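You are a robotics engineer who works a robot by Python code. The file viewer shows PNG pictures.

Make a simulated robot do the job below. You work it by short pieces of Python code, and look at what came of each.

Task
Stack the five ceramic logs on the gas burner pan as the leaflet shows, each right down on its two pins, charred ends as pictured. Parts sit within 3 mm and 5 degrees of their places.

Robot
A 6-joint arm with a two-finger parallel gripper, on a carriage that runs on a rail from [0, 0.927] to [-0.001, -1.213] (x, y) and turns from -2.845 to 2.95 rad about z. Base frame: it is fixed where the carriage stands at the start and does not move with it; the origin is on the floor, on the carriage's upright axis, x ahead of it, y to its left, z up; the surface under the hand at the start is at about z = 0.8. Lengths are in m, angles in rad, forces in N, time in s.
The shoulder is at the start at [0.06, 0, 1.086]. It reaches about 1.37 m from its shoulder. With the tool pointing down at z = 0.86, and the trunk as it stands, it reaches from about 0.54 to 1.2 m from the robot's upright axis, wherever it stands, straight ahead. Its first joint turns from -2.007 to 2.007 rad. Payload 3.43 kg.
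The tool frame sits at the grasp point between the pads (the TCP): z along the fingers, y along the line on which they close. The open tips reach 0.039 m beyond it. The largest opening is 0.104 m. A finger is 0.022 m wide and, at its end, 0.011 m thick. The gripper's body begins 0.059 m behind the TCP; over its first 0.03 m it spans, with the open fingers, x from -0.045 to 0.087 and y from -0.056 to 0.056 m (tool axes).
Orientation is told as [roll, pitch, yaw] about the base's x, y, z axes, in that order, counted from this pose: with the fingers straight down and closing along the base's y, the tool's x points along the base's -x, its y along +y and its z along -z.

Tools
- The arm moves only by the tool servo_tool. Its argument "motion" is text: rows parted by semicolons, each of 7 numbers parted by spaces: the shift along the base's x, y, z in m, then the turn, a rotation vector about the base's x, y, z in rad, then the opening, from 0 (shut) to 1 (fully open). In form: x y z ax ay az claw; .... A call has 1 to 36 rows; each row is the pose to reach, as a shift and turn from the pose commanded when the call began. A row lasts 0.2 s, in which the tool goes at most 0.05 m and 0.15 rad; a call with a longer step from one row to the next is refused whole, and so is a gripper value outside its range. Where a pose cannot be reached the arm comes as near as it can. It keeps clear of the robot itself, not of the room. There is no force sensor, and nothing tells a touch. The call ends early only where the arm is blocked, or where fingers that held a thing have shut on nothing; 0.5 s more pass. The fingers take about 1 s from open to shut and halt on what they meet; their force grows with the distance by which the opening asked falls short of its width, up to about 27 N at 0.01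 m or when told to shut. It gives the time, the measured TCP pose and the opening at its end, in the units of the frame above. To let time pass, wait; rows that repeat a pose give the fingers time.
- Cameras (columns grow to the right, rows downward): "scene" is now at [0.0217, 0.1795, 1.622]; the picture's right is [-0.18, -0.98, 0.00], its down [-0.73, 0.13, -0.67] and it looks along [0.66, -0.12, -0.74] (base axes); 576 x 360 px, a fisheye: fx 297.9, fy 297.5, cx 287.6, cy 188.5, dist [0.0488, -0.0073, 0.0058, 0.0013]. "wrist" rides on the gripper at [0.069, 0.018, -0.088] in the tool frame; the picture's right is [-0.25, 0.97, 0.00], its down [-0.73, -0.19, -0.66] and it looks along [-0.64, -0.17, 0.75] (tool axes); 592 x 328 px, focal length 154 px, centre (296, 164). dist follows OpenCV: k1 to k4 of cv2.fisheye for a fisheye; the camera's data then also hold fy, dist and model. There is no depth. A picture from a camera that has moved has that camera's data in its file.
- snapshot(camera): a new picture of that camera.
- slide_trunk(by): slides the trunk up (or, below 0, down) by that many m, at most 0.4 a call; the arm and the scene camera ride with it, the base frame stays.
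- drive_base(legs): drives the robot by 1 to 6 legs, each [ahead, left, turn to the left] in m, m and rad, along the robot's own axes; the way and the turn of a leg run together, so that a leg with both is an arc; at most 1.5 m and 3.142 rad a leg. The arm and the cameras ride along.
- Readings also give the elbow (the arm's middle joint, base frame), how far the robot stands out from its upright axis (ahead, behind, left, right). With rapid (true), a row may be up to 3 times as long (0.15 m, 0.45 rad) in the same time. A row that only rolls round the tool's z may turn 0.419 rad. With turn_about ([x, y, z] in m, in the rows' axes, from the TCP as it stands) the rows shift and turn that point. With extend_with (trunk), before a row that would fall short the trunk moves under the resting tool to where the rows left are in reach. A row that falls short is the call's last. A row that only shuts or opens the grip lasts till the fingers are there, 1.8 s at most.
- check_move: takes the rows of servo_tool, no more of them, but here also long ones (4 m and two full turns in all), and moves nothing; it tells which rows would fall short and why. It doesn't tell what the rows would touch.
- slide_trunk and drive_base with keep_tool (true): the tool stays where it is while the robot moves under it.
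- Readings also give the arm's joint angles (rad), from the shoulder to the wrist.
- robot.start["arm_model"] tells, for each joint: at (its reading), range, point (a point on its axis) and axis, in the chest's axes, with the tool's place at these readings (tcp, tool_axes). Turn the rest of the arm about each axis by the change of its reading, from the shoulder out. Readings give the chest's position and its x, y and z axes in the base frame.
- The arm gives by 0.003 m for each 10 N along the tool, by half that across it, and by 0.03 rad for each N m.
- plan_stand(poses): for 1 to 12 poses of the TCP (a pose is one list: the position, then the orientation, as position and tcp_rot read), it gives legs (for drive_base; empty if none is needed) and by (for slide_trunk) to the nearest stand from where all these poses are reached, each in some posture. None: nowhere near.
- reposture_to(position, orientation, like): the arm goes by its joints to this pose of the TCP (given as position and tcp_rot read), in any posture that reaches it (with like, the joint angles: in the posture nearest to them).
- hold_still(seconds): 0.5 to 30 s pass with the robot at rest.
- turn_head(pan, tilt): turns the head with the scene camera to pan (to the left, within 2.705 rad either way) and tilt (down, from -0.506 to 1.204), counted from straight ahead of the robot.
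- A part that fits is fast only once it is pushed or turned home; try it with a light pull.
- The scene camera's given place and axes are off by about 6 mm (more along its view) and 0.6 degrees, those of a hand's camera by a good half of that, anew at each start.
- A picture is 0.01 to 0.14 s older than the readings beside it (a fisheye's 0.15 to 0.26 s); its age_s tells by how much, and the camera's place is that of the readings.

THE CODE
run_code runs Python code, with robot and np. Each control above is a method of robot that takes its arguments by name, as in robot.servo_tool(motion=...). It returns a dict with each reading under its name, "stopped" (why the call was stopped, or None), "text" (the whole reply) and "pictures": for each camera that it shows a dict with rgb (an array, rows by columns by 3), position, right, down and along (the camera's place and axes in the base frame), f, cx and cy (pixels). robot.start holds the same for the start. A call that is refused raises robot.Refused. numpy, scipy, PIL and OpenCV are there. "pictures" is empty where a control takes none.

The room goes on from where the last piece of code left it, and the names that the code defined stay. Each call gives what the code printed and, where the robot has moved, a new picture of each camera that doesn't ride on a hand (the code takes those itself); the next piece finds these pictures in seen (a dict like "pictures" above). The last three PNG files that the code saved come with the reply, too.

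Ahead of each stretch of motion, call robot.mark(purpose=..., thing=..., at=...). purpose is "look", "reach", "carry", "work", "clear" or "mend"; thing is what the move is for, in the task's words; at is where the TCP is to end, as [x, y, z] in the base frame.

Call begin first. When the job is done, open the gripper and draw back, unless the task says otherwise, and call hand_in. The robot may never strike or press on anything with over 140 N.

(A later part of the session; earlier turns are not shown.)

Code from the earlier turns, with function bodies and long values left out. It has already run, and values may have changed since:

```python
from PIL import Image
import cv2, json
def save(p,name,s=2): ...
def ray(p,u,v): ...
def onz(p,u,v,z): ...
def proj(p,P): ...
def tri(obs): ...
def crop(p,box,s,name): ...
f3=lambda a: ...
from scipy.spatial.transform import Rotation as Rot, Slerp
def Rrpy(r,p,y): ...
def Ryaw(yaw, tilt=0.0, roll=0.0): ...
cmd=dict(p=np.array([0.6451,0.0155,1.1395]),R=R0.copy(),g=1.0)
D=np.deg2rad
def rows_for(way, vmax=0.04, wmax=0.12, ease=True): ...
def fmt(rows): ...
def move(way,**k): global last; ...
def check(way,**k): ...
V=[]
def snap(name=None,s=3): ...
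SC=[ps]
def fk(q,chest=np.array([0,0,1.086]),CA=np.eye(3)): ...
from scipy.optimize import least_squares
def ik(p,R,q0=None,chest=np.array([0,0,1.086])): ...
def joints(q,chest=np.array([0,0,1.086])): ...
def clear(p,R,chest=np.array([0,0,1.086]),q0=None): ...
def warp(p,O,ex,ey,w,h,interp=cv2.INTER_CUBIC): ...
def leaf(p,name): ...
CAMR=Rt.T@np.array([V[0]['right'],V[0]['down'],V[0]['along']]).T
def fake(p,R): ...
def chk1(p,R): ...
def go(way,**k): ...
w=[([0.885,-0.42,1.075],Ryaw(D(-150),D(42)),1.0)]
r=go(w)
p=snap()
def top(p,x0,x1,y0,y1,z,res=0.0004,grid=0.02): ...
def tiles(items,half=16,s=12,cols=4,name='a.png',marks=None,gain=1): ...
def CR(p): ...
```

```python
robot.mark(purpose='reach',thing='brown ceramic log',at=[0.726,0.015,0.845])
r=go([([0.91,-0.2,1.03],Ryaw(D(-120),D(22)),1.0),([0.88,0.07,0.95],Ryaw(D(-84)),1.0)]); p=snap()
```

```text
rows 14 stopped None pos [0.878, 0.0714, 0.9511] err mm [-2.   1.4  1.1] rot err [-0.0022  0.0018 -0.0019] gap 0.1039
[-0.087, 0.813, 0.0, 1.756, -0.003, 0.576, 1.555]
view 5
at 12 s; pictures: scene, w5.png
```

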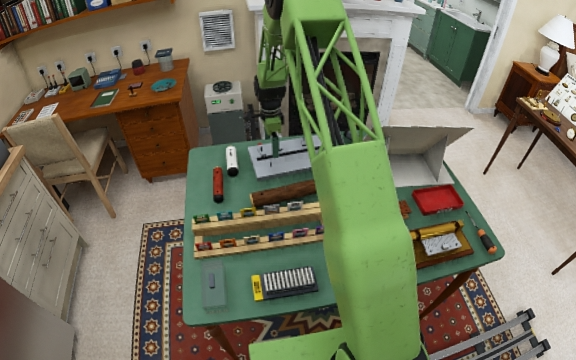

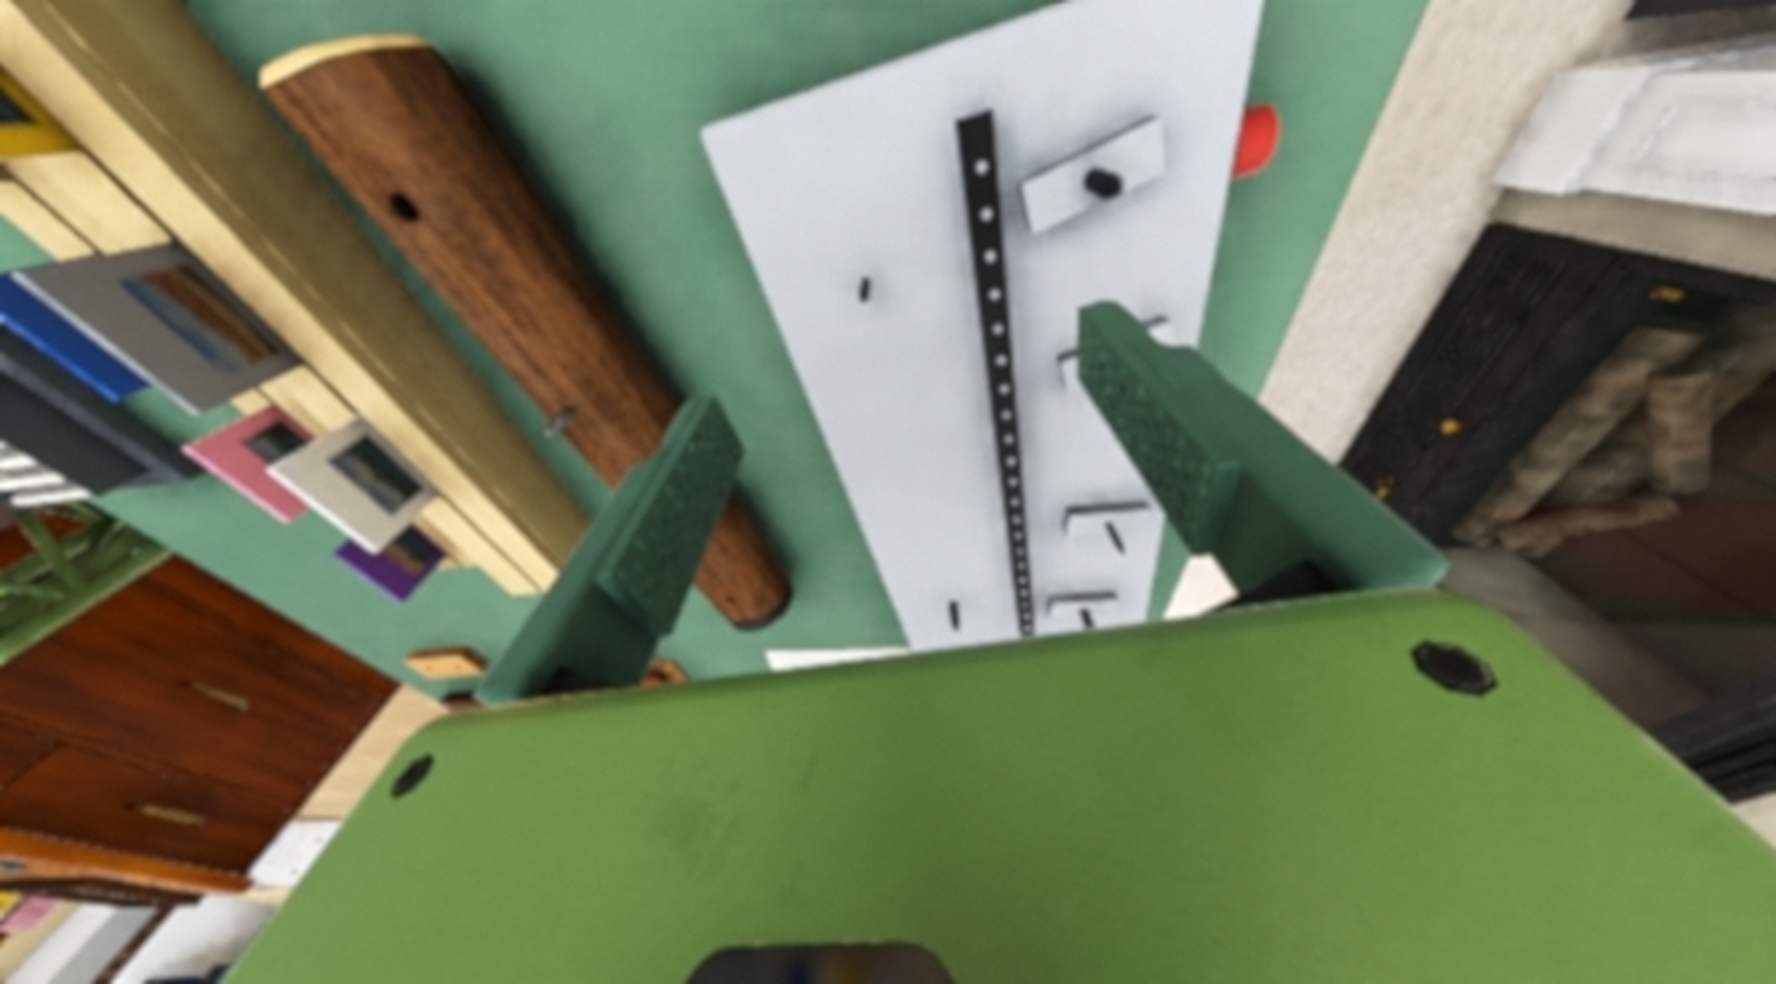

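```python
SC.append(seen['scene'])
print('card',tri([(V[5],f3(270),f3(470)),(V[0],f3(952),f3(162))]),tri([(V[5],f3(375),f3(552)),(V[0],f3(870),f3(186))]))
print('rack',tri([(V[1],f3(542),f3(50)),(V[0],f3(766),f3(247)),(V[2],f3(247),f3(195))]))
r=go([([0.722,0.075,0.96],Ryaw(D(-84)),0.78)]); p=snap()
```

```text
card (array([0.618 , 0.0619, 0.8902]), [array([1.42, 0.72]), array([ 0.68, -0.49])]) (array([0.617 , 0.0113, 0.8905]), [array([1.01, 0.6 ]), array([ 0.58, -0.54])])
rack (array([ 0.6391, -0.0774,  0.8463]), [array([1.02, 0.71]), array([ 0.48, -0.51]), array([0.03, 1.58])])
rows 6 stopped None pos [0.7225, 0.0758, 0.9607] err mm [0.5 0.8 0.7] rot err [ 0.0022 -0.0018  0.0001] gap 0.08
[-0.112, 0.681, 0.0, 2.124, 0.002, 0.337, 1.576]
view 6
at 14 s; pictures: scene, w6.png
```

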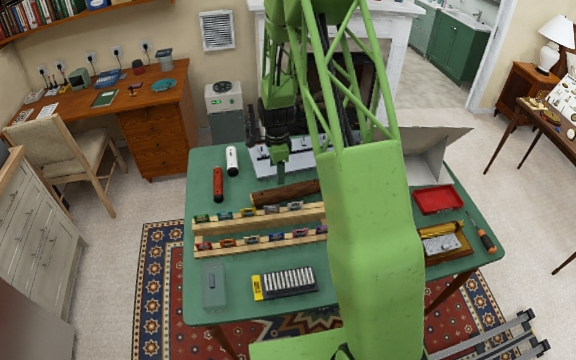

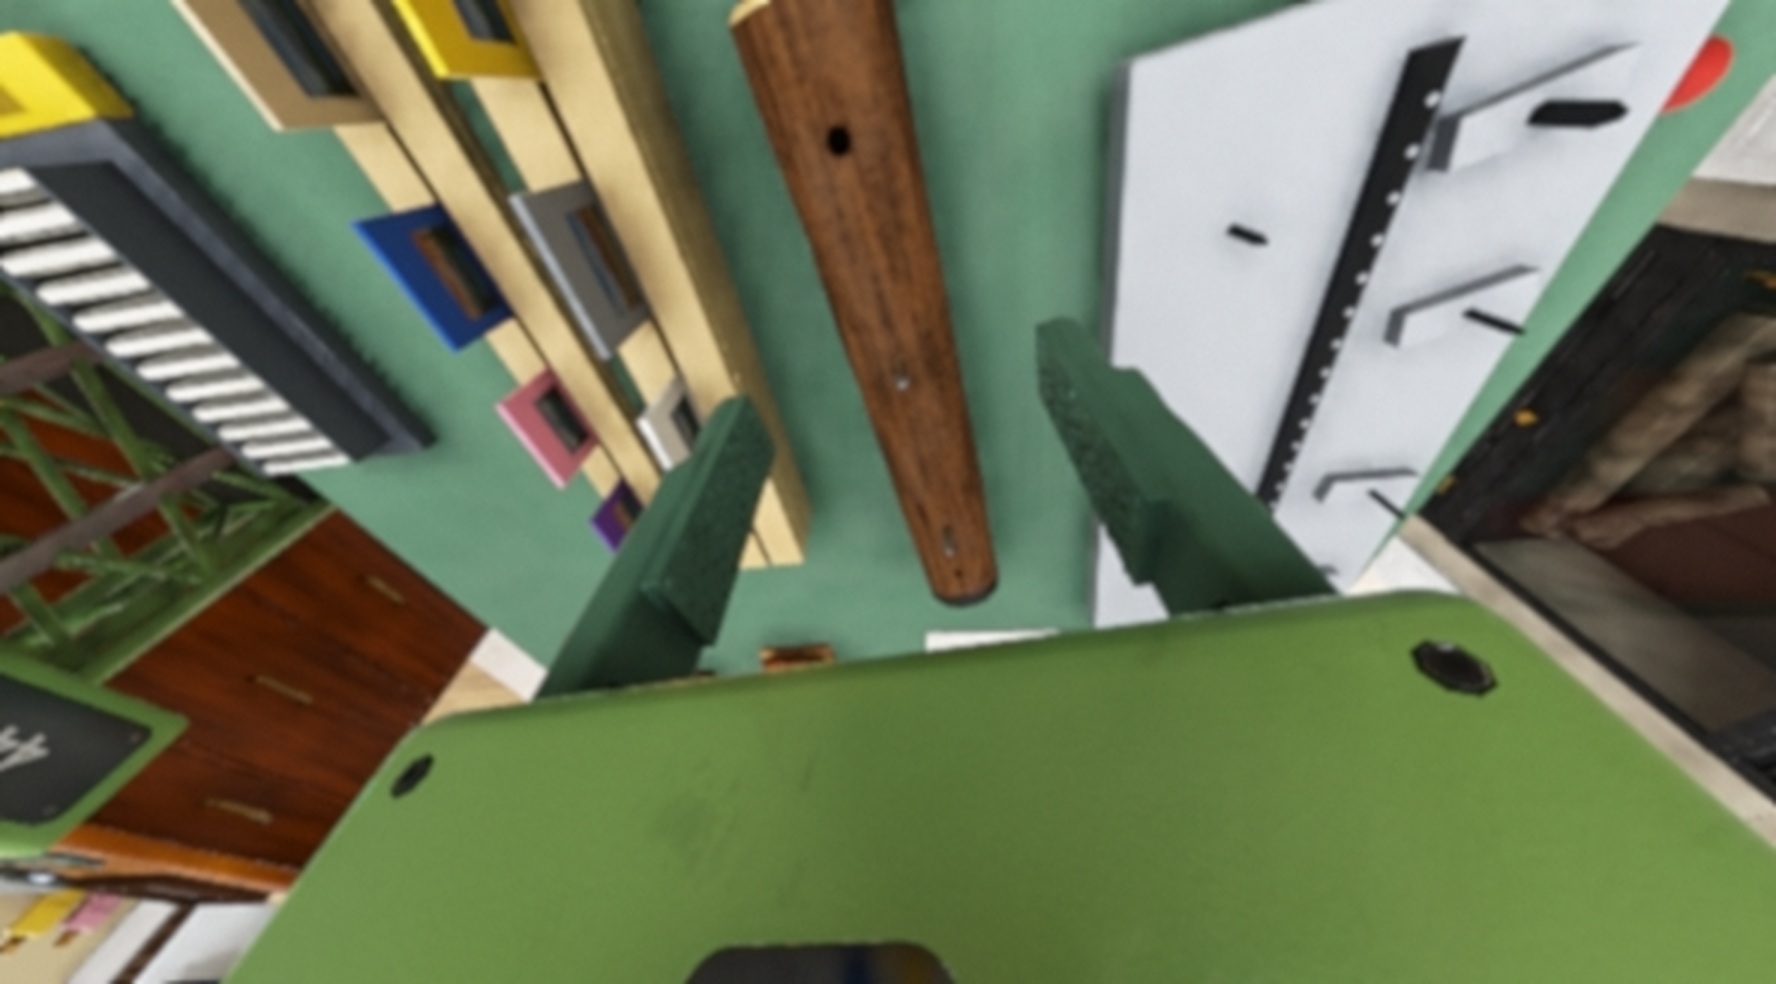

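```python
SC.append(seen['scene'])
from scipy import ndimage as ndi
def gray(p): return p['rgb'].astype(float)@[.299,.587,.114]
def blob(vi,u,v,sign=-1,rad=6,frac=0.45,U=6):
    g=gray(V[vi])*sign
    xs=np.arange(-rad*U,rad*U+1)/U; X,Y=np.meshgrid(u+xs,v+xs)
    I=ndi.map_coordinates(g,[Y,X],order=3,mode='nearest'); rr=np.hypot(X-u,Y-v)
    near=rr<min(2.5,rad*0.7); k=np.argmax(np.where(near,I,-1e9)); pk=I.flat[k]
    ring=I[(rr>rad*0.75)&(rr<=rad)]
    bg=np.median(ring) if sign<0 else np.percentile(ring,30)
    th=bg+frac*(pk-bg); lab,_=ndi.label(I>th); m=lab==lab.flat[k]
    w=np.minimum(I-th,0.35*(pk-bg))*m
    ok=not (m&(rr>rad)).any()
    return np.array([(w*X).sum()/w.sum(),(w*Y).sum()/w.sum()]),ok,m.sum()/U/U
OBS={}  # (name,view)->(uv,sigma)
def add(name,vi,u3,v3,sign=-1,rad=6,sig=0.3,raw=False,px=False):
    u,v=(u3,v3) if px else (f3(u3),f3(v3))
    if raw: OBS[name,vi]=(np.array([u,v]),sig); return
    c,ok,a=blob(vi,u,v,sign,rad)
    if not ok or np.hypot(*(c-[u,v]))>2.5: print('bad',name,vi,c,(u,v),ok); return
    OBS[name,vi]=(c,sig)
# pan pins (blob centres): A thin/+y, B thick/-y (brown); G1 thick,G2 thin (grey); W1 thin,W2 thick (white)
for n,vi,u,v,rad in [('A',0,1003,440,6),('A',1,1050,349,7),('A',5,865,289,7),('A',6,1247,235,11),
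 ('B',0,793,499,6),('B',1,758,503,6),('B',2,807,425,8),('B',3,543,156,10),('B',5,954,615,8),
 ('G1',0,1035,505,5),('G1',5,1103,183,10),('G1',6,1578,113,22),
 ('G2',1,1027,505,6),('G2',2,1065,49,8),('G2',6,1495,322,12),
 ('W1',1,903,556,6),('W1',2,1000,336,7),('W1',5,1115,537,7),
 ('W2',1,812,584,6),('W2',2,950,466,7),
 ('bh1',0,1060,270,5),('bh1',5,404,207,9),('bh1',6,839,141,9),
 ('bh2',0,785,376,3),('bh2',1,668,303,4),('bh2',2,512,299,4),('bh2',3,359,331,5),('bh2',6,959,574,3),('bh2',5,731,600,3),
 ('rh1',1,1483,160,7),('wh2',1,1338,275,5),('wh1',1,1323,405,5),('gh2',3,967,164,5),('gh1',3,930,316,5),('rh2',0,1253,283,4)]:
    add(n,vi,u,v,rad=rad,sig=0.5 if rad>10 else 0.3)
for n,vi,u,v in [('bp1',1,908,100),('bp1',6,902,383),('bp2',1,714,265),('bp2',6,950,550)]: add(n,vi,u,v,sign=1,rad=4,sig=0.6)
for k,(u,v) in enumerate([(982,166),(986,214),(990,256),(994,294),(997,329),(1001,360),(1004,388),(1006,415),(1009,439),(1011,461)]): add('d%d'%k,5,u,v,1,3.5 if k<5 else 2.8,0.2)
for k,(u,v) in enumerate([(1433,99),(1412,151),(1394,198)]): add('d%d'%k,6,u,v,1,3.5,0.5)
for k,(u,v) in enumerate([(926,41),(921,93),(916,139),(912,181),(908,219),(905,254),(902,286),(899,315),(897,342),(894,367)]): add('d%d'%(k+6),2,u,v,1,3.5 if k<4 else 2.8,0.2)
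for k,(u,v) in enumerate([(558,23),(600,54),(640,82)]): add('d%d'%(k+18),3,u,v,1,3.8,0.2)
for k in [('d0',5),('d6',5),('d6',2),('d15',2),('d18',3),('d20',3)]: print(k,onz(V[k[1]],*OBS[k][0],0.825))
for n in sorted({k[0] for k in OBS}):
    o=[(V[k[1]],*OBS[k][0]) for k in OBS if k[0]==n]
    if len(o)>1: X,e=tri(o); print(n,X,np.array(e).tolist())
```

```text
bad W1 1 [302.6074 188.1501] (300.6666666666667, 185.0) False
bad d0 6 [478.2635  32.7982] (477.3333333333333, 32.666666666666664) False
bad d1 6 [470.6011  50.059 ] (470.3333333333333, 50.0) False
bad d2 6 [465.852   66.2911] (464.3333333333333, 65.66666666666667) False
('d0', 5) [0.9182 0.1144 0.825 ]
('d6', 5) [0.9279 0.018  0.825 ]
('d6', 2) [0.9268 0.0278 0.825 ]
('d15', 2) [ 0.9406 -0.1138  0.825 ]
('d18', 3) [ 0.9442 -0.1504  0.825 ]
('d20', 3) [ 0.9472 -0.1816  0.825 ]
A [0.8679 0.0786 0.8354] [[0.65, 0.03], [0.35, 0.88], [0.98, 1.06], [-3.33, 0.59]]
B [ 0.8916 -0.1617  0.8341] [[0.73, -0.16], [1.1, 0.36], [-0.22, 1.07], [1.82, 4.23], [0.35, -0.83]]
G1 [0.9582 0.1041 0.8463] [[0.71, 0.23], [0.99, 1.64], [-4.13, 0.99]]
G2 [0.9767 0.0317 0.849 ] [[1.35, 0.97], [-1.17, 1.98], [-3.01, -0.08]]
W1 [ 0.9891 -0.075   0.8507] [[-0.31, 0.03], [0.28, -0.05]]
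W2 [ 0.9892 -0.1736  0.8395] [[0.51, -0.46], [-0.16, 0.9]]
bh1 [0.7122 0.1345 0.8476] [[0.89, 0.31], [2.99, 1.45], [-1.92, 0.51]]
bh2 [ 0.7405 -0.1043  0.847 ] [[1.13, -0.04], [1.67, 1.14], [0.14, 1.31], [1.09, 2.44], [-1.3, -0.44], [0.82, -0.28]]
bp1 [0.7223 0.0496 0.8663] [[0.56, 2.4], [-1.79, -0.01]]
bp2 [ 0.7349 -0.0615  0.8663] [[0.95, 1.76], [-1.44, -0.08]]
d6 [0.9256 0.0267 0.8398] [[0.39, -0.12], [-0.49, 0.05]]
d7 [0.9269 0.0117 0.8397] [[0.43, -0.13], [-0.52, 0.05]]
d8 [ 0.9283 -0.0029  0.84  ] [[0.42, -0.12], [-0.51, 0.04]]
d9 [ 0.9298 -0.0178  0.84  ] [[0.33, -0.09], [-0.39, 0.04]]
at 14 s; pictures: none, as the robot has not moved
```

```python
NOMt=np.array([0.069,0.0175,-0.088])
NOMR=Rot.from_matrix(np.array([Rrpy(*q['read']['tcp_rot']).T@CR(q) for q in V])).mean().as_matrix()
def toolpose(p):
    R=CR(p)@NOMR.T; return np.array(p['position'])-R@NOMt,R
def camof(vi,he,dv=None):
    t,R=toolpose(V[vi])
    if dv is not None: t=t+dv[:3]; R=Rot.from_rotvec(dv[3:]).as_matrix()@R
    C=R@Rot.from_rotvec(he[3:6]).as_matrix()@NOMR
    return dict(position=t+R@(NOMt+he[:3]),right=C[:,0],down=C[:,1],along=C[:,2],f=153.9+he[6],cx=295.5+he[7],cy=163.5+he[8],rgb=V[vi]['rgb'],t=t,R=R)
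def edgepts(vi,a,b,n=14,w=3.5,ch=None,px=False):
    # subpixel points on the edge between a,b (3x coords); bright pan against darker outside
    a=np.array(a,float); b=np.array(b,float)
    if not px: a=f3(a); b=f3(b)
    g=gray(V[vi]) if ch is None else ch; d=(b-a)/np.linalg.norm(b-a); nn=np.array([-d[1],d[0]]); s=np.arange(-w,w+.01,.1); out=[]
    for t in np.linspace(0,1,n):
        c=a+(b-a)*t
        pr=np.mean([ndi.map_coordinates(g,[(c+o*d)[1]+s*nn[1],(c+o*d)[0]+s*nn[0]],order=3,mode='nearest') for o in(-1,0,1)],0)
        gr=np.gradient(pr); gr*=np.sign(gr[np.argmax(np.abs(gr))]); wt=np.maximum(gr-0.5*gr.max(),0)
        out.append(c+nn*(wt@s)/wt.sum())
    return np.array(out)
EDG=[]  # (view, side, pts); sides: n near(-x) f far(+x) l left(+y) r right(-y)
for vi,sd,a,b in [(0,'n',(760,469),(1045,380)),(0,'l',(1062,390),(1077,500)),(0,'f',(830,575),(1010,530)),(0,'r',(742,497),(795,570)),
 (1,'n',(765,435),(1120,218)),(1,'l',(1139,225),(1163,320)),(1,'f',(830,600),(1100,492)),(1,'r',(730,543),(795,596)),
 (2,'n',(683,15),(748,470)),(2,'r',(770,488),(985,501)),(2,'f',(1010,480),(1162,15)),
 (3,'n',(135,17),(650,289)),(3,'r',(678,275),(768,20)),
 (5,'n',(710,150),(902,630)),(5,'l',(725,123),(1020,17)),(5,'f',(1260,15),(1248,85)),(5,'f',(1227,200),(1202,325)),
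 (6,'n',(1128,85),(1112,345)),(6,'l',(1145,58),(1270,14)),(6,'f',(1640,135),(1440,450))]:
    EDG.append((vi,sd,edgepts(vi,a,b,n=8)))
def panaxes(pan): return np.array([np.cos(pan[3]),np.sin(pan[3]),0]),np.array([-np.sin(pan[3]),np.cos(pan[3]),0])
def panline(pan,sd):
    ex_,ey_=panaxes(pan); c=pan[:3]
    if sd in'nf': o=c+ex_*pan[4]*(1 if sd=='f' else -1); return o,ey_
    o=c+ey_*pan[5]*(1 if sd=='l' else -1); return o,ex_
def dotpos(pan,k):
    ex_,ey_=panaxes(pan); return pan[:3]+ex_*pan[6]+ey_*(pan[7]-(k-10)*pan[8])+[0,0,pan[9]]
def lineres(c,o,d,pts):
    n=np.cross(o-c['position'],d); n=np.array([n@c['right'],n@c['down'],n@c['along']])
    return ((pts[:,0]-c['cx'])*n[0]+(pts[:,1]-c['cy'])*n[1]+c['f']*n[2])/np.hypot(n[0],n[1])
isdot=lambda n:n[0]=='d' and n[1:].isdigit()
S=dict(he=np.zeros(9),pan=np.array([0.93,-0.035,0.825,0.09,0.095,0.185,0.004,0,0.0157,0.01]),dv={},pts={})
def ba(usedots=True,sp=0.0005,sr=0.001,si=(0.3,0.4,0.4),verbose=True):
    names=sorted({k[0] for k in OBS if not isdot(k[0])}); names=[n for n in names if sum(k[0]==n for k in OBS)>1]
    views=sorted({k[1] for k in OBS}|{e[0] for e in EDG})
    x0=np.r_[S['he'],S['pan'],np.concatenate([S['dv'].get(v,np.zeros(6)) for v in views]),np.concatenate([tri([(camof(k[1],S['he']),*OBS[k][0]) for k in OBS if k[0]==n])[0] for n in names])]
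    keys=[k for k in OBS if k[0] in names or (usedots and isdot(k[0]))]
    def un(x):
        o=19+6*len(views); return x[:9],x[9:19],{v:x[19+6*i:25+6*i] for i,v in enumerate(views)},{n:x[o+3*i:o+3*i+3] for i,n in enumerate(names)}
    byv={v:[k for k in keys if k[1]==v] for v in views}
    def f(x,rep=False):
        he,pan,dv,pts=un(x); C={v:camof(v,he,dv[v]) for v in views}; r=[]
        for v in views:
            if not byv[v]: continue
            e=proj(C[v],np.array([dotpos(pan,int(k[0][1:])) if isdot(k[0]) else pts[k[0]] for k in byv[v]]))-np.array([OBS[k][0] for k in byv[v]])
            r.append((e/np.array([OBS[k][1] for k in byv[v]])[:,None]).ravel())
            if rep:
                print('view',v,'rms %.2f'%np.sqrt((e**2).mean()),'dv',np.round(dv[v]*1000,1),[(k[0],np.round(q,1).tolist()) for k,q in zip(byv[v],e) if np.abs(q).max()>0.6])
        for v,sd,P in EDG:
            e=lineres(C[v],*panline(pan,sd),P); r.append(e/0.5)
            if rep and np.abs(e).mean()>0.4: print('  edge',v,sd,np.round(e,1))
        r.append(he/np.r_[[0.004]*3,[0.007]*3,si])
        for v in views: r.append(dv[v]/np.r_[[sp]*3,[sr]*3]/V[v].get('loose',1))
        return np.concatenate(r)
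    s=least_squares(f,x0,loss='soft_l1',f_scale=2.0,x_scale='jac')
    he,pan,dv,pts=un(s.x); S.update(he=he,pan=pan,dv=dv,pts=pts)
    sd=un(np.sqrt(np.diag(np.linalg.inv(s.jac.T@s.jac)))); S['sd']=sd
    if verbose:
        f(s.x,True); print('cost',s.cost,'n',len(s.fun)-len(s.x)); print('he',he,'\n sd',sd[0]); print('pan',pan,'\n sd',sd[1])
        for n in names: print(n,pts[n],np.round(sd[3][n]*1000,1))
def cam(v): return camof(v,S['he'],S['dv'].get(v))
ba(usedots=False)
for k in [('d0',5),('d6',5),('d6',2),('d15',2),('d18',3),('d20',3)]: print(k,onz(cam(k[1]),*OBS[k][0],S['pan'][2]+0.01))
```

```text
Traceback (most recent call last):
  File "code18", line 71, in <module>
    ba(usedots=False)
    ~~^^^^^^^^^^^^^^^
  File "code18", line 66, in ba
    sd=un(np.sqrt(np.diag(np.linalg.inv(s.jac.T@s.jac)))); S['sd']=sd
                          ~~~~~~~~~~~~~^^^^^^^^^^^^^^^
numpy.linalg.LinAlgError: Singular matrix
at 14 s; pictures: none, as the robot has not moved
```

```python
def ba(usedots=True,sp=0.0005,sr=0.001,si=(0.3,0.4,0.4),verbose=True):
    names=sorted({k[0] for k in OBS if not isdot(k[0])}); names=[n for n in names if sum(k[0]==n for k in OBS)>1]
    views=sorted({k[1] for k in OBS}|{e[0] for e in EDG})
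    x0=np.r_[S['he'],S['pan'],np.concatenate([S['dv'].get(v,np.zeros(6)) for v in views]),np.concatenate([tri([(camof(k[1],S['he']),*OBS[k][0]) for k in OBS if k[0]==n])[0] for n in names])]
    keys=[k for k in OBS if k[0] in names or (usedots and isdot(k[0]))]
    def un(x):
        o=19+6*len(views); return x[:9],x[9:19],{v:x[19+6*i:25+6*i] for i,v in enumerate(views)},{n:x[o+3*i:o+3*i+3] for i,n in enumerate(names)}
    byv={v:[k for k in keys if k[1]==v] for v in views}
    def f(x,rep=False):
        he,pan,dv,pts=un(x); C={v:camof(v,he,dv[v]) for v in views}; r=[]
        for v in views:
            if not byv[v]:
                if rep: print('view',v,'dv',np.round(dv[v]*1000,1))
                continue
            e=proj(C[v],np.array([dotpos(pan,int(k[0][1:])) if isdot(k[0]) else pts[k[0]] for k in byv[v]]))-np.array([OBS[k][0] for k in byv[v]])
            r.append((e/np.array([OBS[k][1] for k in byv[v]])[:,None]).ravel())
            if rep:
                print('view',v,'rms %.2f'%np.sqrt((e**2).mean()),'dv',np.round(dv[v]*1000,1),[(k[0],np.round(q,1).tolist()) for k,q in zip(byv[v],e) if np.abs(q).max()>0.6])
        for v,sd,P in EDG:
            e=lineres(C[v],*panline(pan,sd),P); r.append(e/0.5)
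            if rep and np.abs(e).mean()>0.4: print('  edge',v,sd,np.round(e,1))
        r.append(he/np.r_[[0.004]*3,[0.007]*3,si]); r.append((pan[6:]-[0.004,0,0.0157,0.01])/0.05)
        for v in views: r.append(dv[v]/np.r_[[sp]*3,[sr]*3]/V[v].get('loose',1))
        return np.concatenate(r)
    s=least_squares(f,x0,loss='soft_l1',f_scale=2.0,x_scale='jac',max_nfev=25)
    he,pan,dv,pts=un(s.x); S.update(he=he,pan=pan,dv=dv,pts=pts)
    sd=un(np.sqrt(np.diag(np.linalg.inv(s.jac.T@s.jac)))); S['sd']=sd
    if verbose:
        f(s.x,True); print('cost',s.cost,'n',len(s.fun)-len(s.x)); print('he',he,'\n sd',sd[0]); print('pan',pan,'\n sd',sd[1])
        for n in names: print(n,pts[n],np.round(sd[3][n]*1000,1))
_tp={}
def toolpose(p):
    if id(p) not in _tp:
        R=CR(p)@NOMR.T; _tp[id(p)]=(np.array(p['position'])-R@NOMt,R,p)
    return _tp[id(p)][:2]
S['pan'][6:]=[0.004,0,0.0157,0.01]
ba(usedots=False)
for k in [('d0',5),('d6',5),('d6',2),('d15',2),('d18',3),('d20',3)]: print(k,onz(cam(k[1]),*OBS[k][0],S['pan'][2]+0.01))
```

```text
view 0 rms 0.11 dv [-0.2 -0.1 -0.2  0.   0.7 -0.3] []
view 1 rms 0.17 dv [ 0.2  0.2  0.4 -0.1 -0.3  0.2] []
view 2 rms 0.07 dv [-0.2 -0.1  0.5 -0.1 -0.  -0.4] []
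view 3 rms 0.08 dv [-0.1  0.3 -0.2  0.1 -0.1  0.4] []
view 5 rms 0.06 dv [ 1.5 -0.3 -0.3 -0.1 -0.3  0.2] []
view 6 rms 0.14 dv [-0.7  0.  -0.2 -0.2  0.3  0. ] []
  edge 0 f [ 1.2  1.8  3.2  2.3 -0.  -0.  -0.  -0. ]
  edge 0 r [ 0.  -0.   0.  -0.  -3.4  0.   0.1  0. ]
  edge 1 r [-0.1 -0.1 -0.1 -3.2 -0.   0.   0.  -0. ]
cost 60.0556158625847 n 188
he [-0.0048 -0.0027 -0.0016 -0.0005  0.0061 -0.0063 -0.0578  0.1212  0.1147] 
 sd [0.0008 0.0008 0.0037 0.0018 0.0023 0.0023 0.262  0.2746 0.338 ]
pan [ 0.9299 -0.0374  0.8277  0.1044  0.0952  0.185   0.004   0.      0.0157
  0.01  ] 
 sd [0.0006 0.0007 0.0039 0.0025 0.0003 0.0004 0.05   0.05   0.05   0.05  ]
A [0.8674 0.0765 0.8401] [0.7 0.7 3.9]
B [ 0.8925 -0.1615  0.8393] [0.6 0.6 3.9]
G1 [0.9557 0.1023 0.8509] [0.9 0.8 3.9]
G2 [0.9766 0.0294 0.8513] [0.8 0.8 3.9]
W1 [ 0.9902 -0.0795  0.8509] [0.9 1.1 4. ]
W2 [ 0.9876 -0.1703  0.8481] [1.2 1.6 4.3]
bh1 [0.7121 0.1306 0.8518] [0.8 0.7 3.9]
bh2 [ 0.7422 -0.1068  0.8507] [0.5 0.5 3.9]
bp1 [0.7231 0.0471 0.8718] [0.8 0.9 4.4]
bp2 [ 0.7364 -0.0629  0.8701] [0.8 1.9 4.7]
('d0', 5) [0.9163 0.1115 0.8377]
('d6', 5) [0.9261 0.0204 0.8377]
('d6', 2) [0.9256 0.0228 0.8377]
('d15', 2) [ 0.9399 -0.113   0.8377]
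('d18', 3) [ 0.9432 -0.1551  0.8377]
('d20', 3) [ 0.9464 -0.1852  0.8377]
at 14 s; pictures: none, as the robot has not moved
```

```python
def prune(th=0.8):
    for i,(v,sd,P) in enumerate(EDG):
        e=lineres(cam(v),*panline(S['pan'],sd),P); EDG[i]=(v,sd,P[np.abs(e)<th])
prune(); ba(sp=0.001,sr=0.001)
def toolcam(he=None):
    he=S['he'] if he is None else he
    C=Rot.from_rotvec(he[3:6]).as_matrix()@NOMR
    return dict(position=NOMt+he[:3],right=C[:,0],down=C[:,1],along=C[:,2],f=153.9+he[6],cx=295.5+he[7],cy=163.5+he[8])
tc=toolcam()
def ony(c,u,v,y):
    d=ray(c,u,v); return c['position']+d*(y-c['position'][1])/d[1]
for u,v,y in [(358.8,102,.052),(359.5,127,.052),(238,131.5,-.052),(248,149.5,-.052)]: print(ony(tc,u,v,y))
fc=lambda g:[proj(tc,[sx*0.011,sy*g/2,0.039]) for sx in(1,-1) for sy in(1,-1)]
tiles([(5,362,115,fc(.104)),(4,241,141,fc(.104)),(1,362,115,fc(.104)),(6,350,118,fc(.08)),(6,252,141,fc(.08)),(3,241,141,fc(.104))],half=21,s=12,cols=3)
```

```text
view 0 rms 0.09 dv [-0.3 -0.1 -0.2 -0.1  0.1  0.1] []
view 1 rms 0.14 dv [0.4 0.2 0.4 0.  0.1 0.2] []
view 2 rms 0.05 dv [-0.2 -0.3  0.7 -0.  -0.1 -0.4] []
view 3 rms 0.06 dv [-0.3  0.4 -0.3  0.1 -0.1  0.2] []
view 5 rms 0.06 dv [ 1.6 -0.3 -0.5  0.   0.1  0.1] []
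view 6 rms 0.13 dv [-0.8  0.1 -0.2 -0.2 -0.  -0.1] []
cost 14.832986858126247 n 228
he [-0.0042 -0.0023 -0.0003  0.0001  0.0047 -0.006   0.0072  0.0783  0.066 ] 
 sd [0.0012 0.0011 0.0038 0.002  0.0022 0.0034 0.2658 0.2703 0.3294]
pan [ 0.9301 -0.0374  0.8267  0.1045  0.0951  0.1852  0.0018  0.0003  0.015
  0.013 ] 
 sd [0.0009 0.001  0.0041 0.0034 0.0004 0.0006 0.0002 0.0002 0.0001 0.0005]
A [0.8677 0.0767 0.8388] [1.1 1.1 4.1]
B [ 0.8928 -0.1617  0.8382] [0.9 0.9 4.1]
G1 [0.956  0.1025 0.8496] [1.3 1.3 4.1]
G2 [0.9768 0.0295 0.8502] [1.2 1.2 4.1]
W1 [ 0.9906 -0.0797  0.8493] [1.2 1.3 4.2]
W2 [ 0.9877 -0.1702  0.8473] [1.4 1.8 4.5]
bh1 [0.7123 0.1309 0.8503] [1.2 1.1 4.1]
bh2 [ 0.7423 -0.1068  0.8496] [0.8 0.7 4.1]
bp1 [0.7232 0.0475 0.8707] [1.1 1.1 4.6]
bp2 [ 0.7365 -0.0625  0.8692] [1.  2.  4.9]
[0.0126 0.052  0.0322]
[-0.0076  0.052   0.0294]
[ 0.0111 -0.052   0.0353]
[-0.0093 -0.052   0.0352]
at 14 s; pictures: a.png
```

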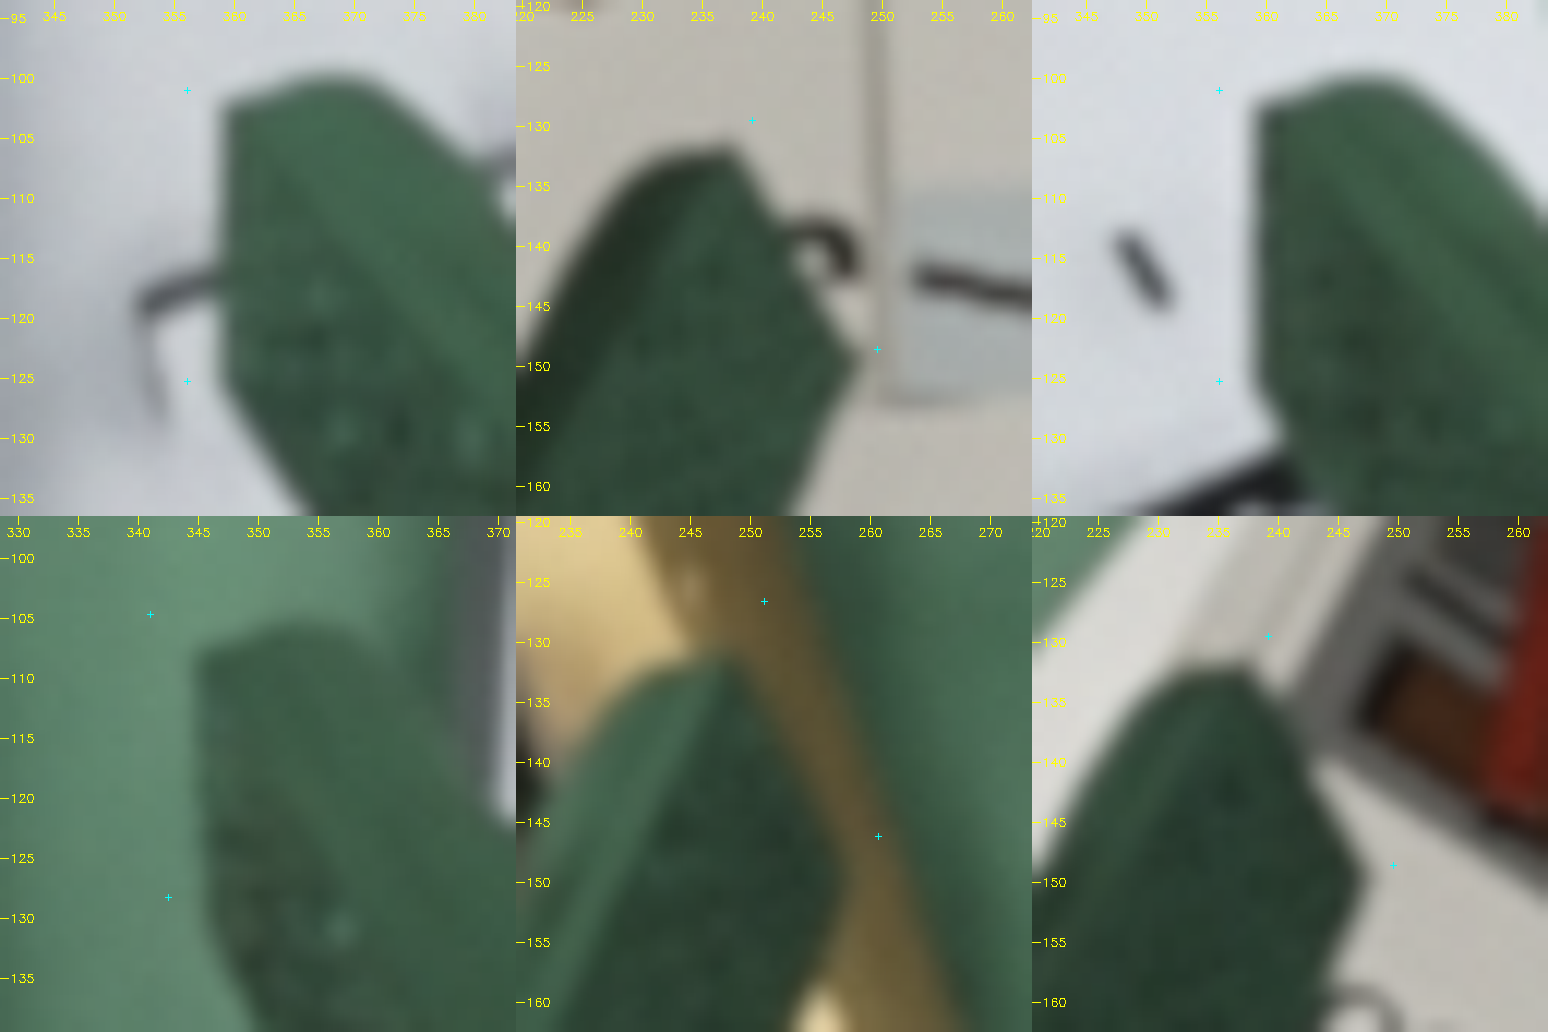

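```python
for v in range(len(V)):
    c=cam(v); print(v,np.round((c['t']-V[v]['cmd']['p'])*1000,1),np.round(Rot.from_matrix(c['R']@V[v]['cmd']['R'].T).as_rotvec()*1000,1),'read',np.round((np.array(V[v]['read']['position'])-c['t'])*1000,1),'fk',np.round((fk(V[v]['read']['joint angles'])[0]-c['t'])*1000,1))
def sil(c,o,d,r,side):
    w=c['position']-o; w=w-d*(w@d); L=np.linalg.norm(w); w/=L; n=np.cross(d,w)*side
    return o+r*(w*r/L+n*np.sqrt(1-(r/L)**2))
def overlay(c,lines=(),pts=(),name='a.png',s=3,box=None):
    im=Image.fromarray(c['rgb']); off=np.zeros(2)
    if box: im=im.crop(box); off=np.array(box[:2])
    im=np.array(im.resize((im.width*s,im.height*s),Image.BICUBIC))
    T=lambda P:((proj(c,P)-off+.5)*s-.5).clip(-9000,9000)
    for L in lines: cv2.polylines(im,[np.int32(T(L)*16)],False,(0,255,255),1,cv2.LINE_AA,4)
    for P in pts: cv2.drawMarker(im,tuple(int(round(x)) for x in T(P)),(255,0,255),cv2.MARKER_CROSS,8)
    if name: Image.fromarray(im).save(name)
    return im
def circ(o,d,r):
    a=np.cross(d,[0,0,1.]) if abs(d[2])<.9 else np.array([1.,0,0]); a/=np.linalg.norm(a); b=np.cross(d,a); t=np.linspace(0,2*np.pi,50)[:,None]; return o+r*(a*np.cos(t)+b*np.sin(t))
def chroma(vi):
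    I=V[vi]['rgb'].astype(float); return I[...,1]-I[...,0]
def fitcyl(segs,o,d,r,ch=None):
    E=[(v,edgepts(v,a,b,n=12,ch=None if ch is None else ch(v))) for v,a,b in segs]
    a=np.cross([0,0,1.],d); z=np.array([0,0,1.])
    def un(x):
        dd=d+a*x[2]+z*x[3]; return o+a*x[0]+z*x[1],dd/np.linalg.norm(dd),x[4]
    x0=np.array([0,0,0,0,r]); sides=[min((1,-1),key=lambda s:np.abs(lineres(cam(v),sil(cam(v),o,d,r,s),d,P)).mean()) for v,P in E]
    C={v:cam(v) for v,_ in E}
    def f(x):
        oo,dd,rr=un(x); return np.concatenate([lineres(C[v],sil(C[v],oo,dd,rr,s),dd,P)*s for (v,P),s in zip(E,sides)])
    s=least_squares(f,x0,loss='soft_l1',f_scale=.3); print(np.round(s.fun.reshape(-1,12),1)); return un(s.x)
P=S['pts']; d=P['bh2']-P['bh1']; d[2]=0; d/=np.linalg.norm(d); o=(P['bh1']+P['bh2'])/2-[0,0,0.025]
G=lambda v:V[v]['rgb'][...,1].astype(float)
bo,bd,br=fitcyl([(6,(742,65),(915,550)),(6,(895,25),(990,550)),(1,(880,22),(640,262)),(1,(1105,22),(700,335)),(2,(345,20),(497,320)),(2,(505,20),(598,300)),(5,(470,92),(665,390))],o,d,0.025,G)
print(bo,bd,br,np.degrees(np.arctan2(bd[1],bd[0])),o)
L=[circ(bo+bd*t,bd,br) for t in(-.16,.16)]
overlay(cam(5),L,name='a.png'); overlay(cam(2),L,name='b.png',s=6,box=(110,20,360,180))
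pl=[[*P[n][:2],z] for n in('A','G1','G2','W1') for z in np.arange(.825,.871,.005)]
overlay(cam(6),[np.array([panline(S['pan'],'n')[0]+t*panaxes(S['pan'])[1]-[0,0,dz] for t in(-.185,.185)]) for dz in(0,.02)],pl,name='c.png',s=8,box=(360,0,580,130))
```

```text
0 [ 1.3 -0.5 -0.6] [-1.6 -0.5 -0.9] read [-0.6  1.2  0.9] fk [-0.9  0.3  1.1]
1 [-1.7  2.7  1.1] [-2.7  2.5 -2.8] read [-0.4  1.4  1. ] fk [ 0.1  0.5 -0. ]
2 [-1.9  0.1  0.1] [-0.6  2.1 -0.8] read [-1.   1.   0.8] fk [ 0.5  0.5 -0.9]
3 [-1.9 -1.2 -0.2] [0.2 5.  1.1] read [-0.2 -0.5 -0.5] fk [ 1.  -0.5  0.5]
4 [0.2 1.  0.8] [-1.3 -3.  -4.8] read [-0.2  1.5 -0.2] fk [ 0.  -0.1  0.3]
5 [-2.   0.6  1. ] [-1.5  0.6  0.2] read [-0.   0.8  0.1] fk [-0.5  0.4 -0.5]
6 [ 0.3 -0.8 -0.4] [ 2.3 -0.6 -0.5] read [0.2 1.6 1.1] fk [-0.4  0.5 -0.1]
[[ 0.7  0.7  0.4  0.1 -0.6 -0.1  0.3 -0.1 -0.1 -0.4 -0.1 -0.5]
 [ 0.1 -0.  -0.3 -0.3 -0.2 -0.  -0.2 -0.2 -0.1 -0.2 -0.3 -0.6]
 [ 0.3  0.  -0.5 -0.8 -1.2 -1.  -0.7 -0.7  0.   0.   0.1 -0.1]
 [ 0.3  0.3  0.1  0.6  0.1  0.1 -0.1 -0.5 -0.2 -0.2 -0.9 -0.5]
 [ 0.6  0.5  0.3 -0.2 -0.3 -0.5  0.1  0.4  0.6  0.7  0.5 -0.1]
 [-4.8  0.8 -3.9  1.2  1.3 -2.5 -1.9  1.6 -2.1  1.1  0.4  0.2]
 [-5.1  0.4  0.1 -4.7  0.2 -4.4  1.6  1.6  1.7  1.9  1.8  2. ]]
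[0.7272 0.012  0.8236] [ 0.1267 -0.9918  0.0136] 0.027362551741550077 -82.72049275268479 [0.7273 0.012  0.8249]
at 14 s; pictures: a.png, b.png, c.png
```

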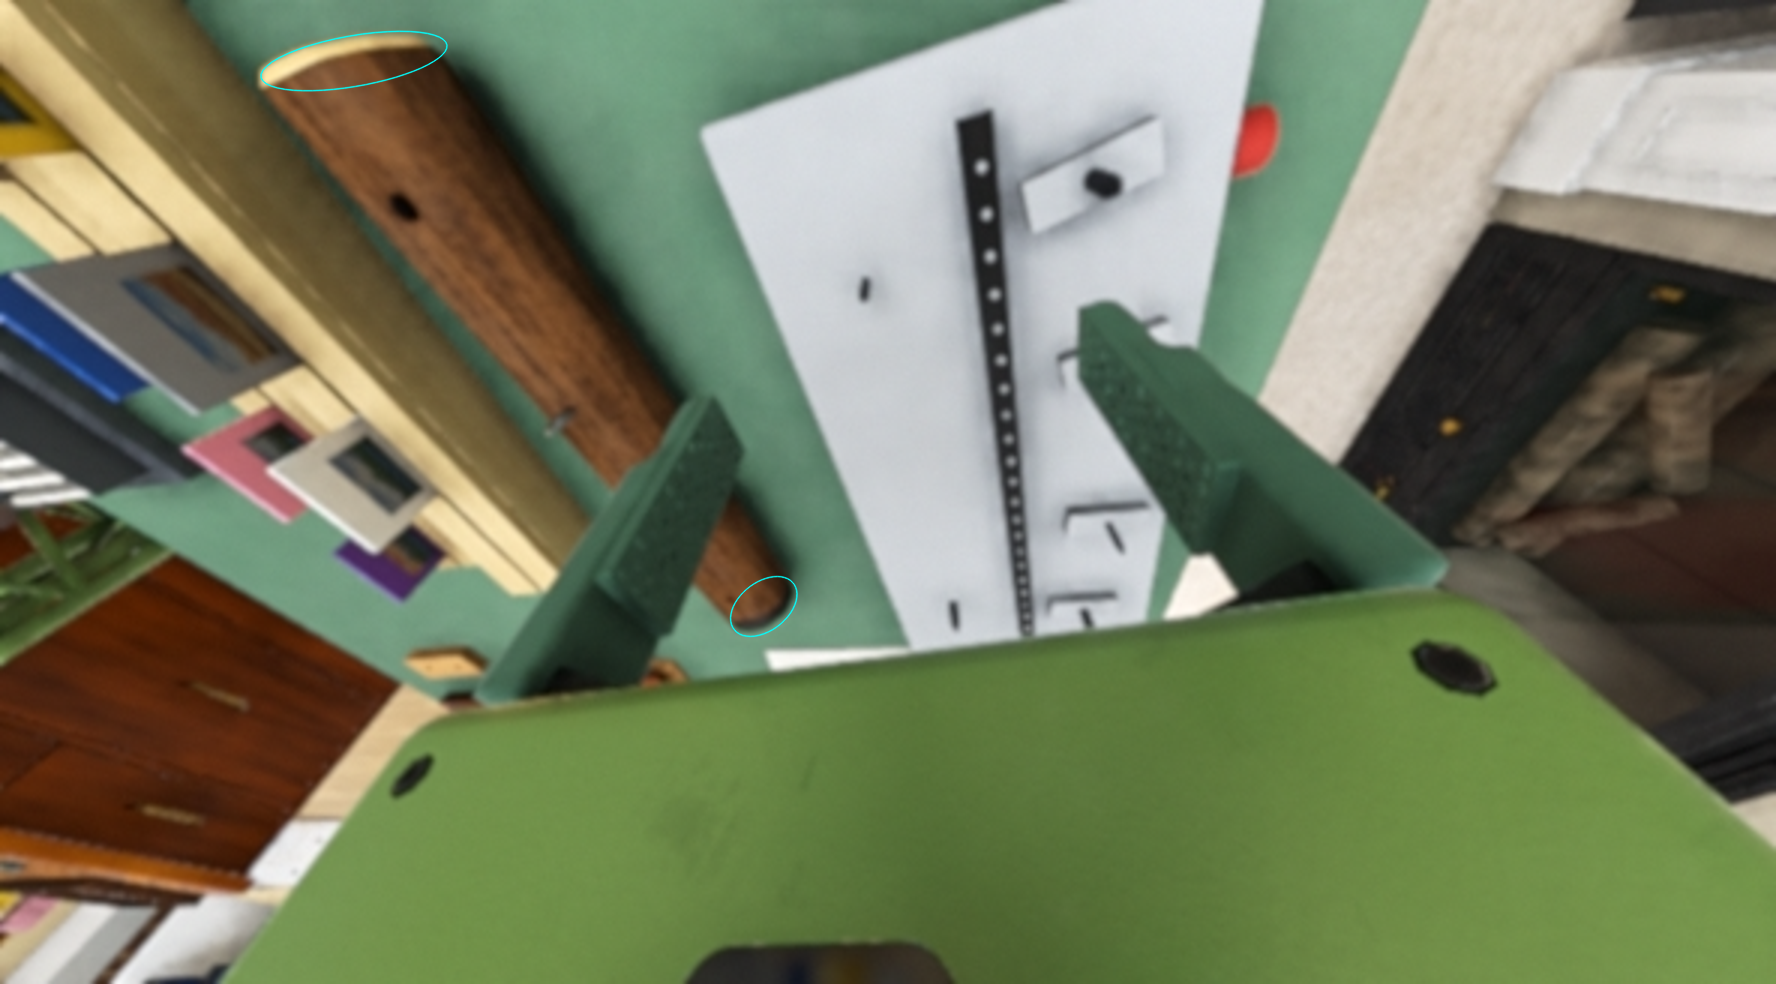

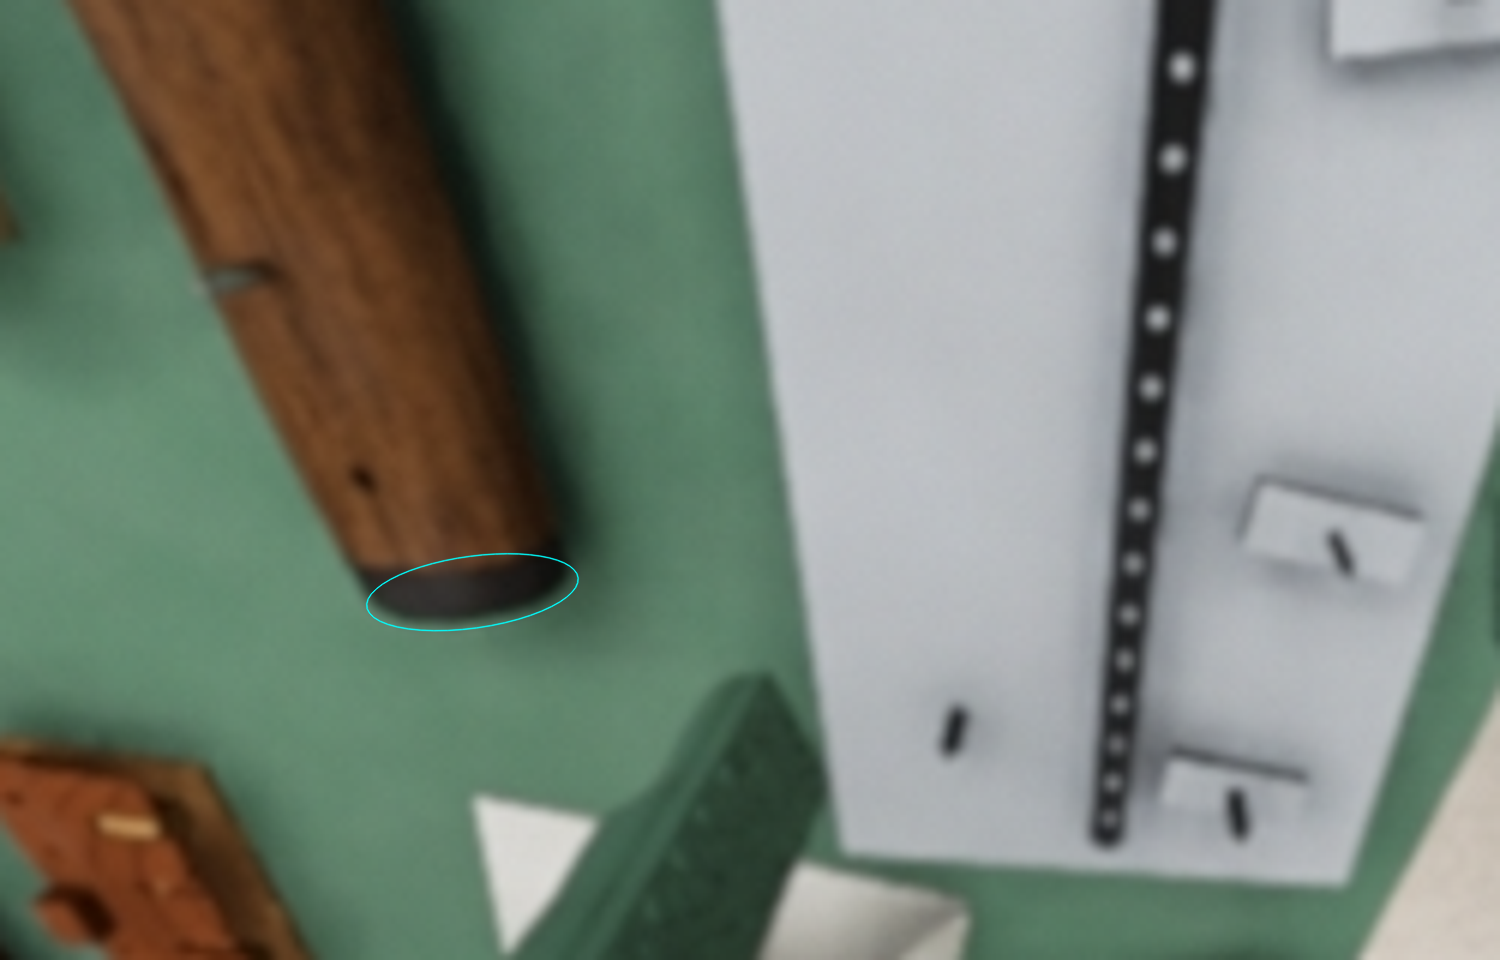

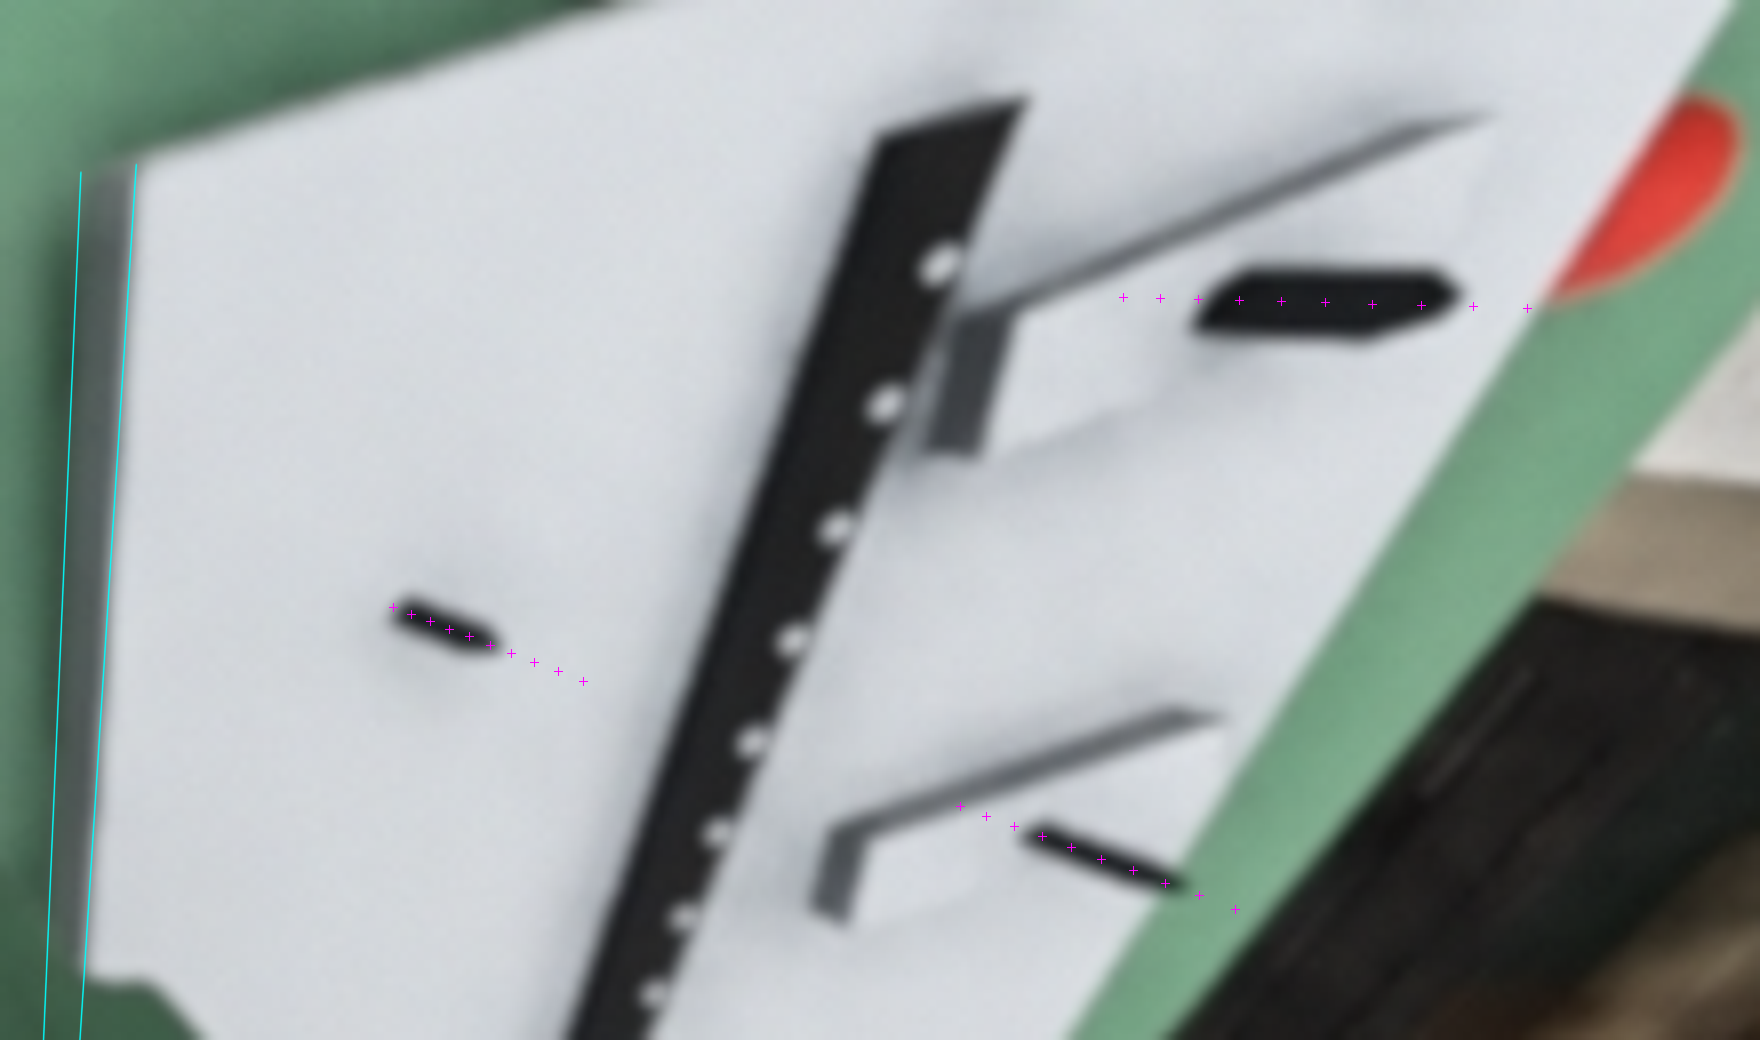

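```python
yb=D(-82.8)
robot.mark(purpose='reach',thing='brown ceramic log',at=[0.7272,0.013,0.847])
r=go([([0.7272,0.013,0.905],Ryaw(yb),0.72),([0.7272,0.013,0.847],Ryaw(yb),0.70)],vmax=0.03); p=snap()
c=cam(7); print(c['t'],Rot.from_matrix(c['R']@cmd['R'].T).as_rotvec())
overlay(c,[np.array([panline(S['pan'],'n')[0]+t*panaxes(S['pan'])[1] for t in(-.185,.1)])],list(S['pts'].values())+[dotpos(S['pan'],k) for k in range(21)],name='w7.png');
```

```text
rows 6 stopped None pos [0.7273, 0.0099, 0.8472] err mm [ 0.1 -3.1  0.2] rot err [ 0.0057  0.0027 -0.0009] gap 0.0721
[-0.014, 0.848, 0.0, 2.131, 0.026, 0.164, 1.435]
view 7
[0.7268 0.0097 0.8464] [ 0.0041  0.0027 -0.002 ]
at 15 s; pictures: scene, w7.png
```

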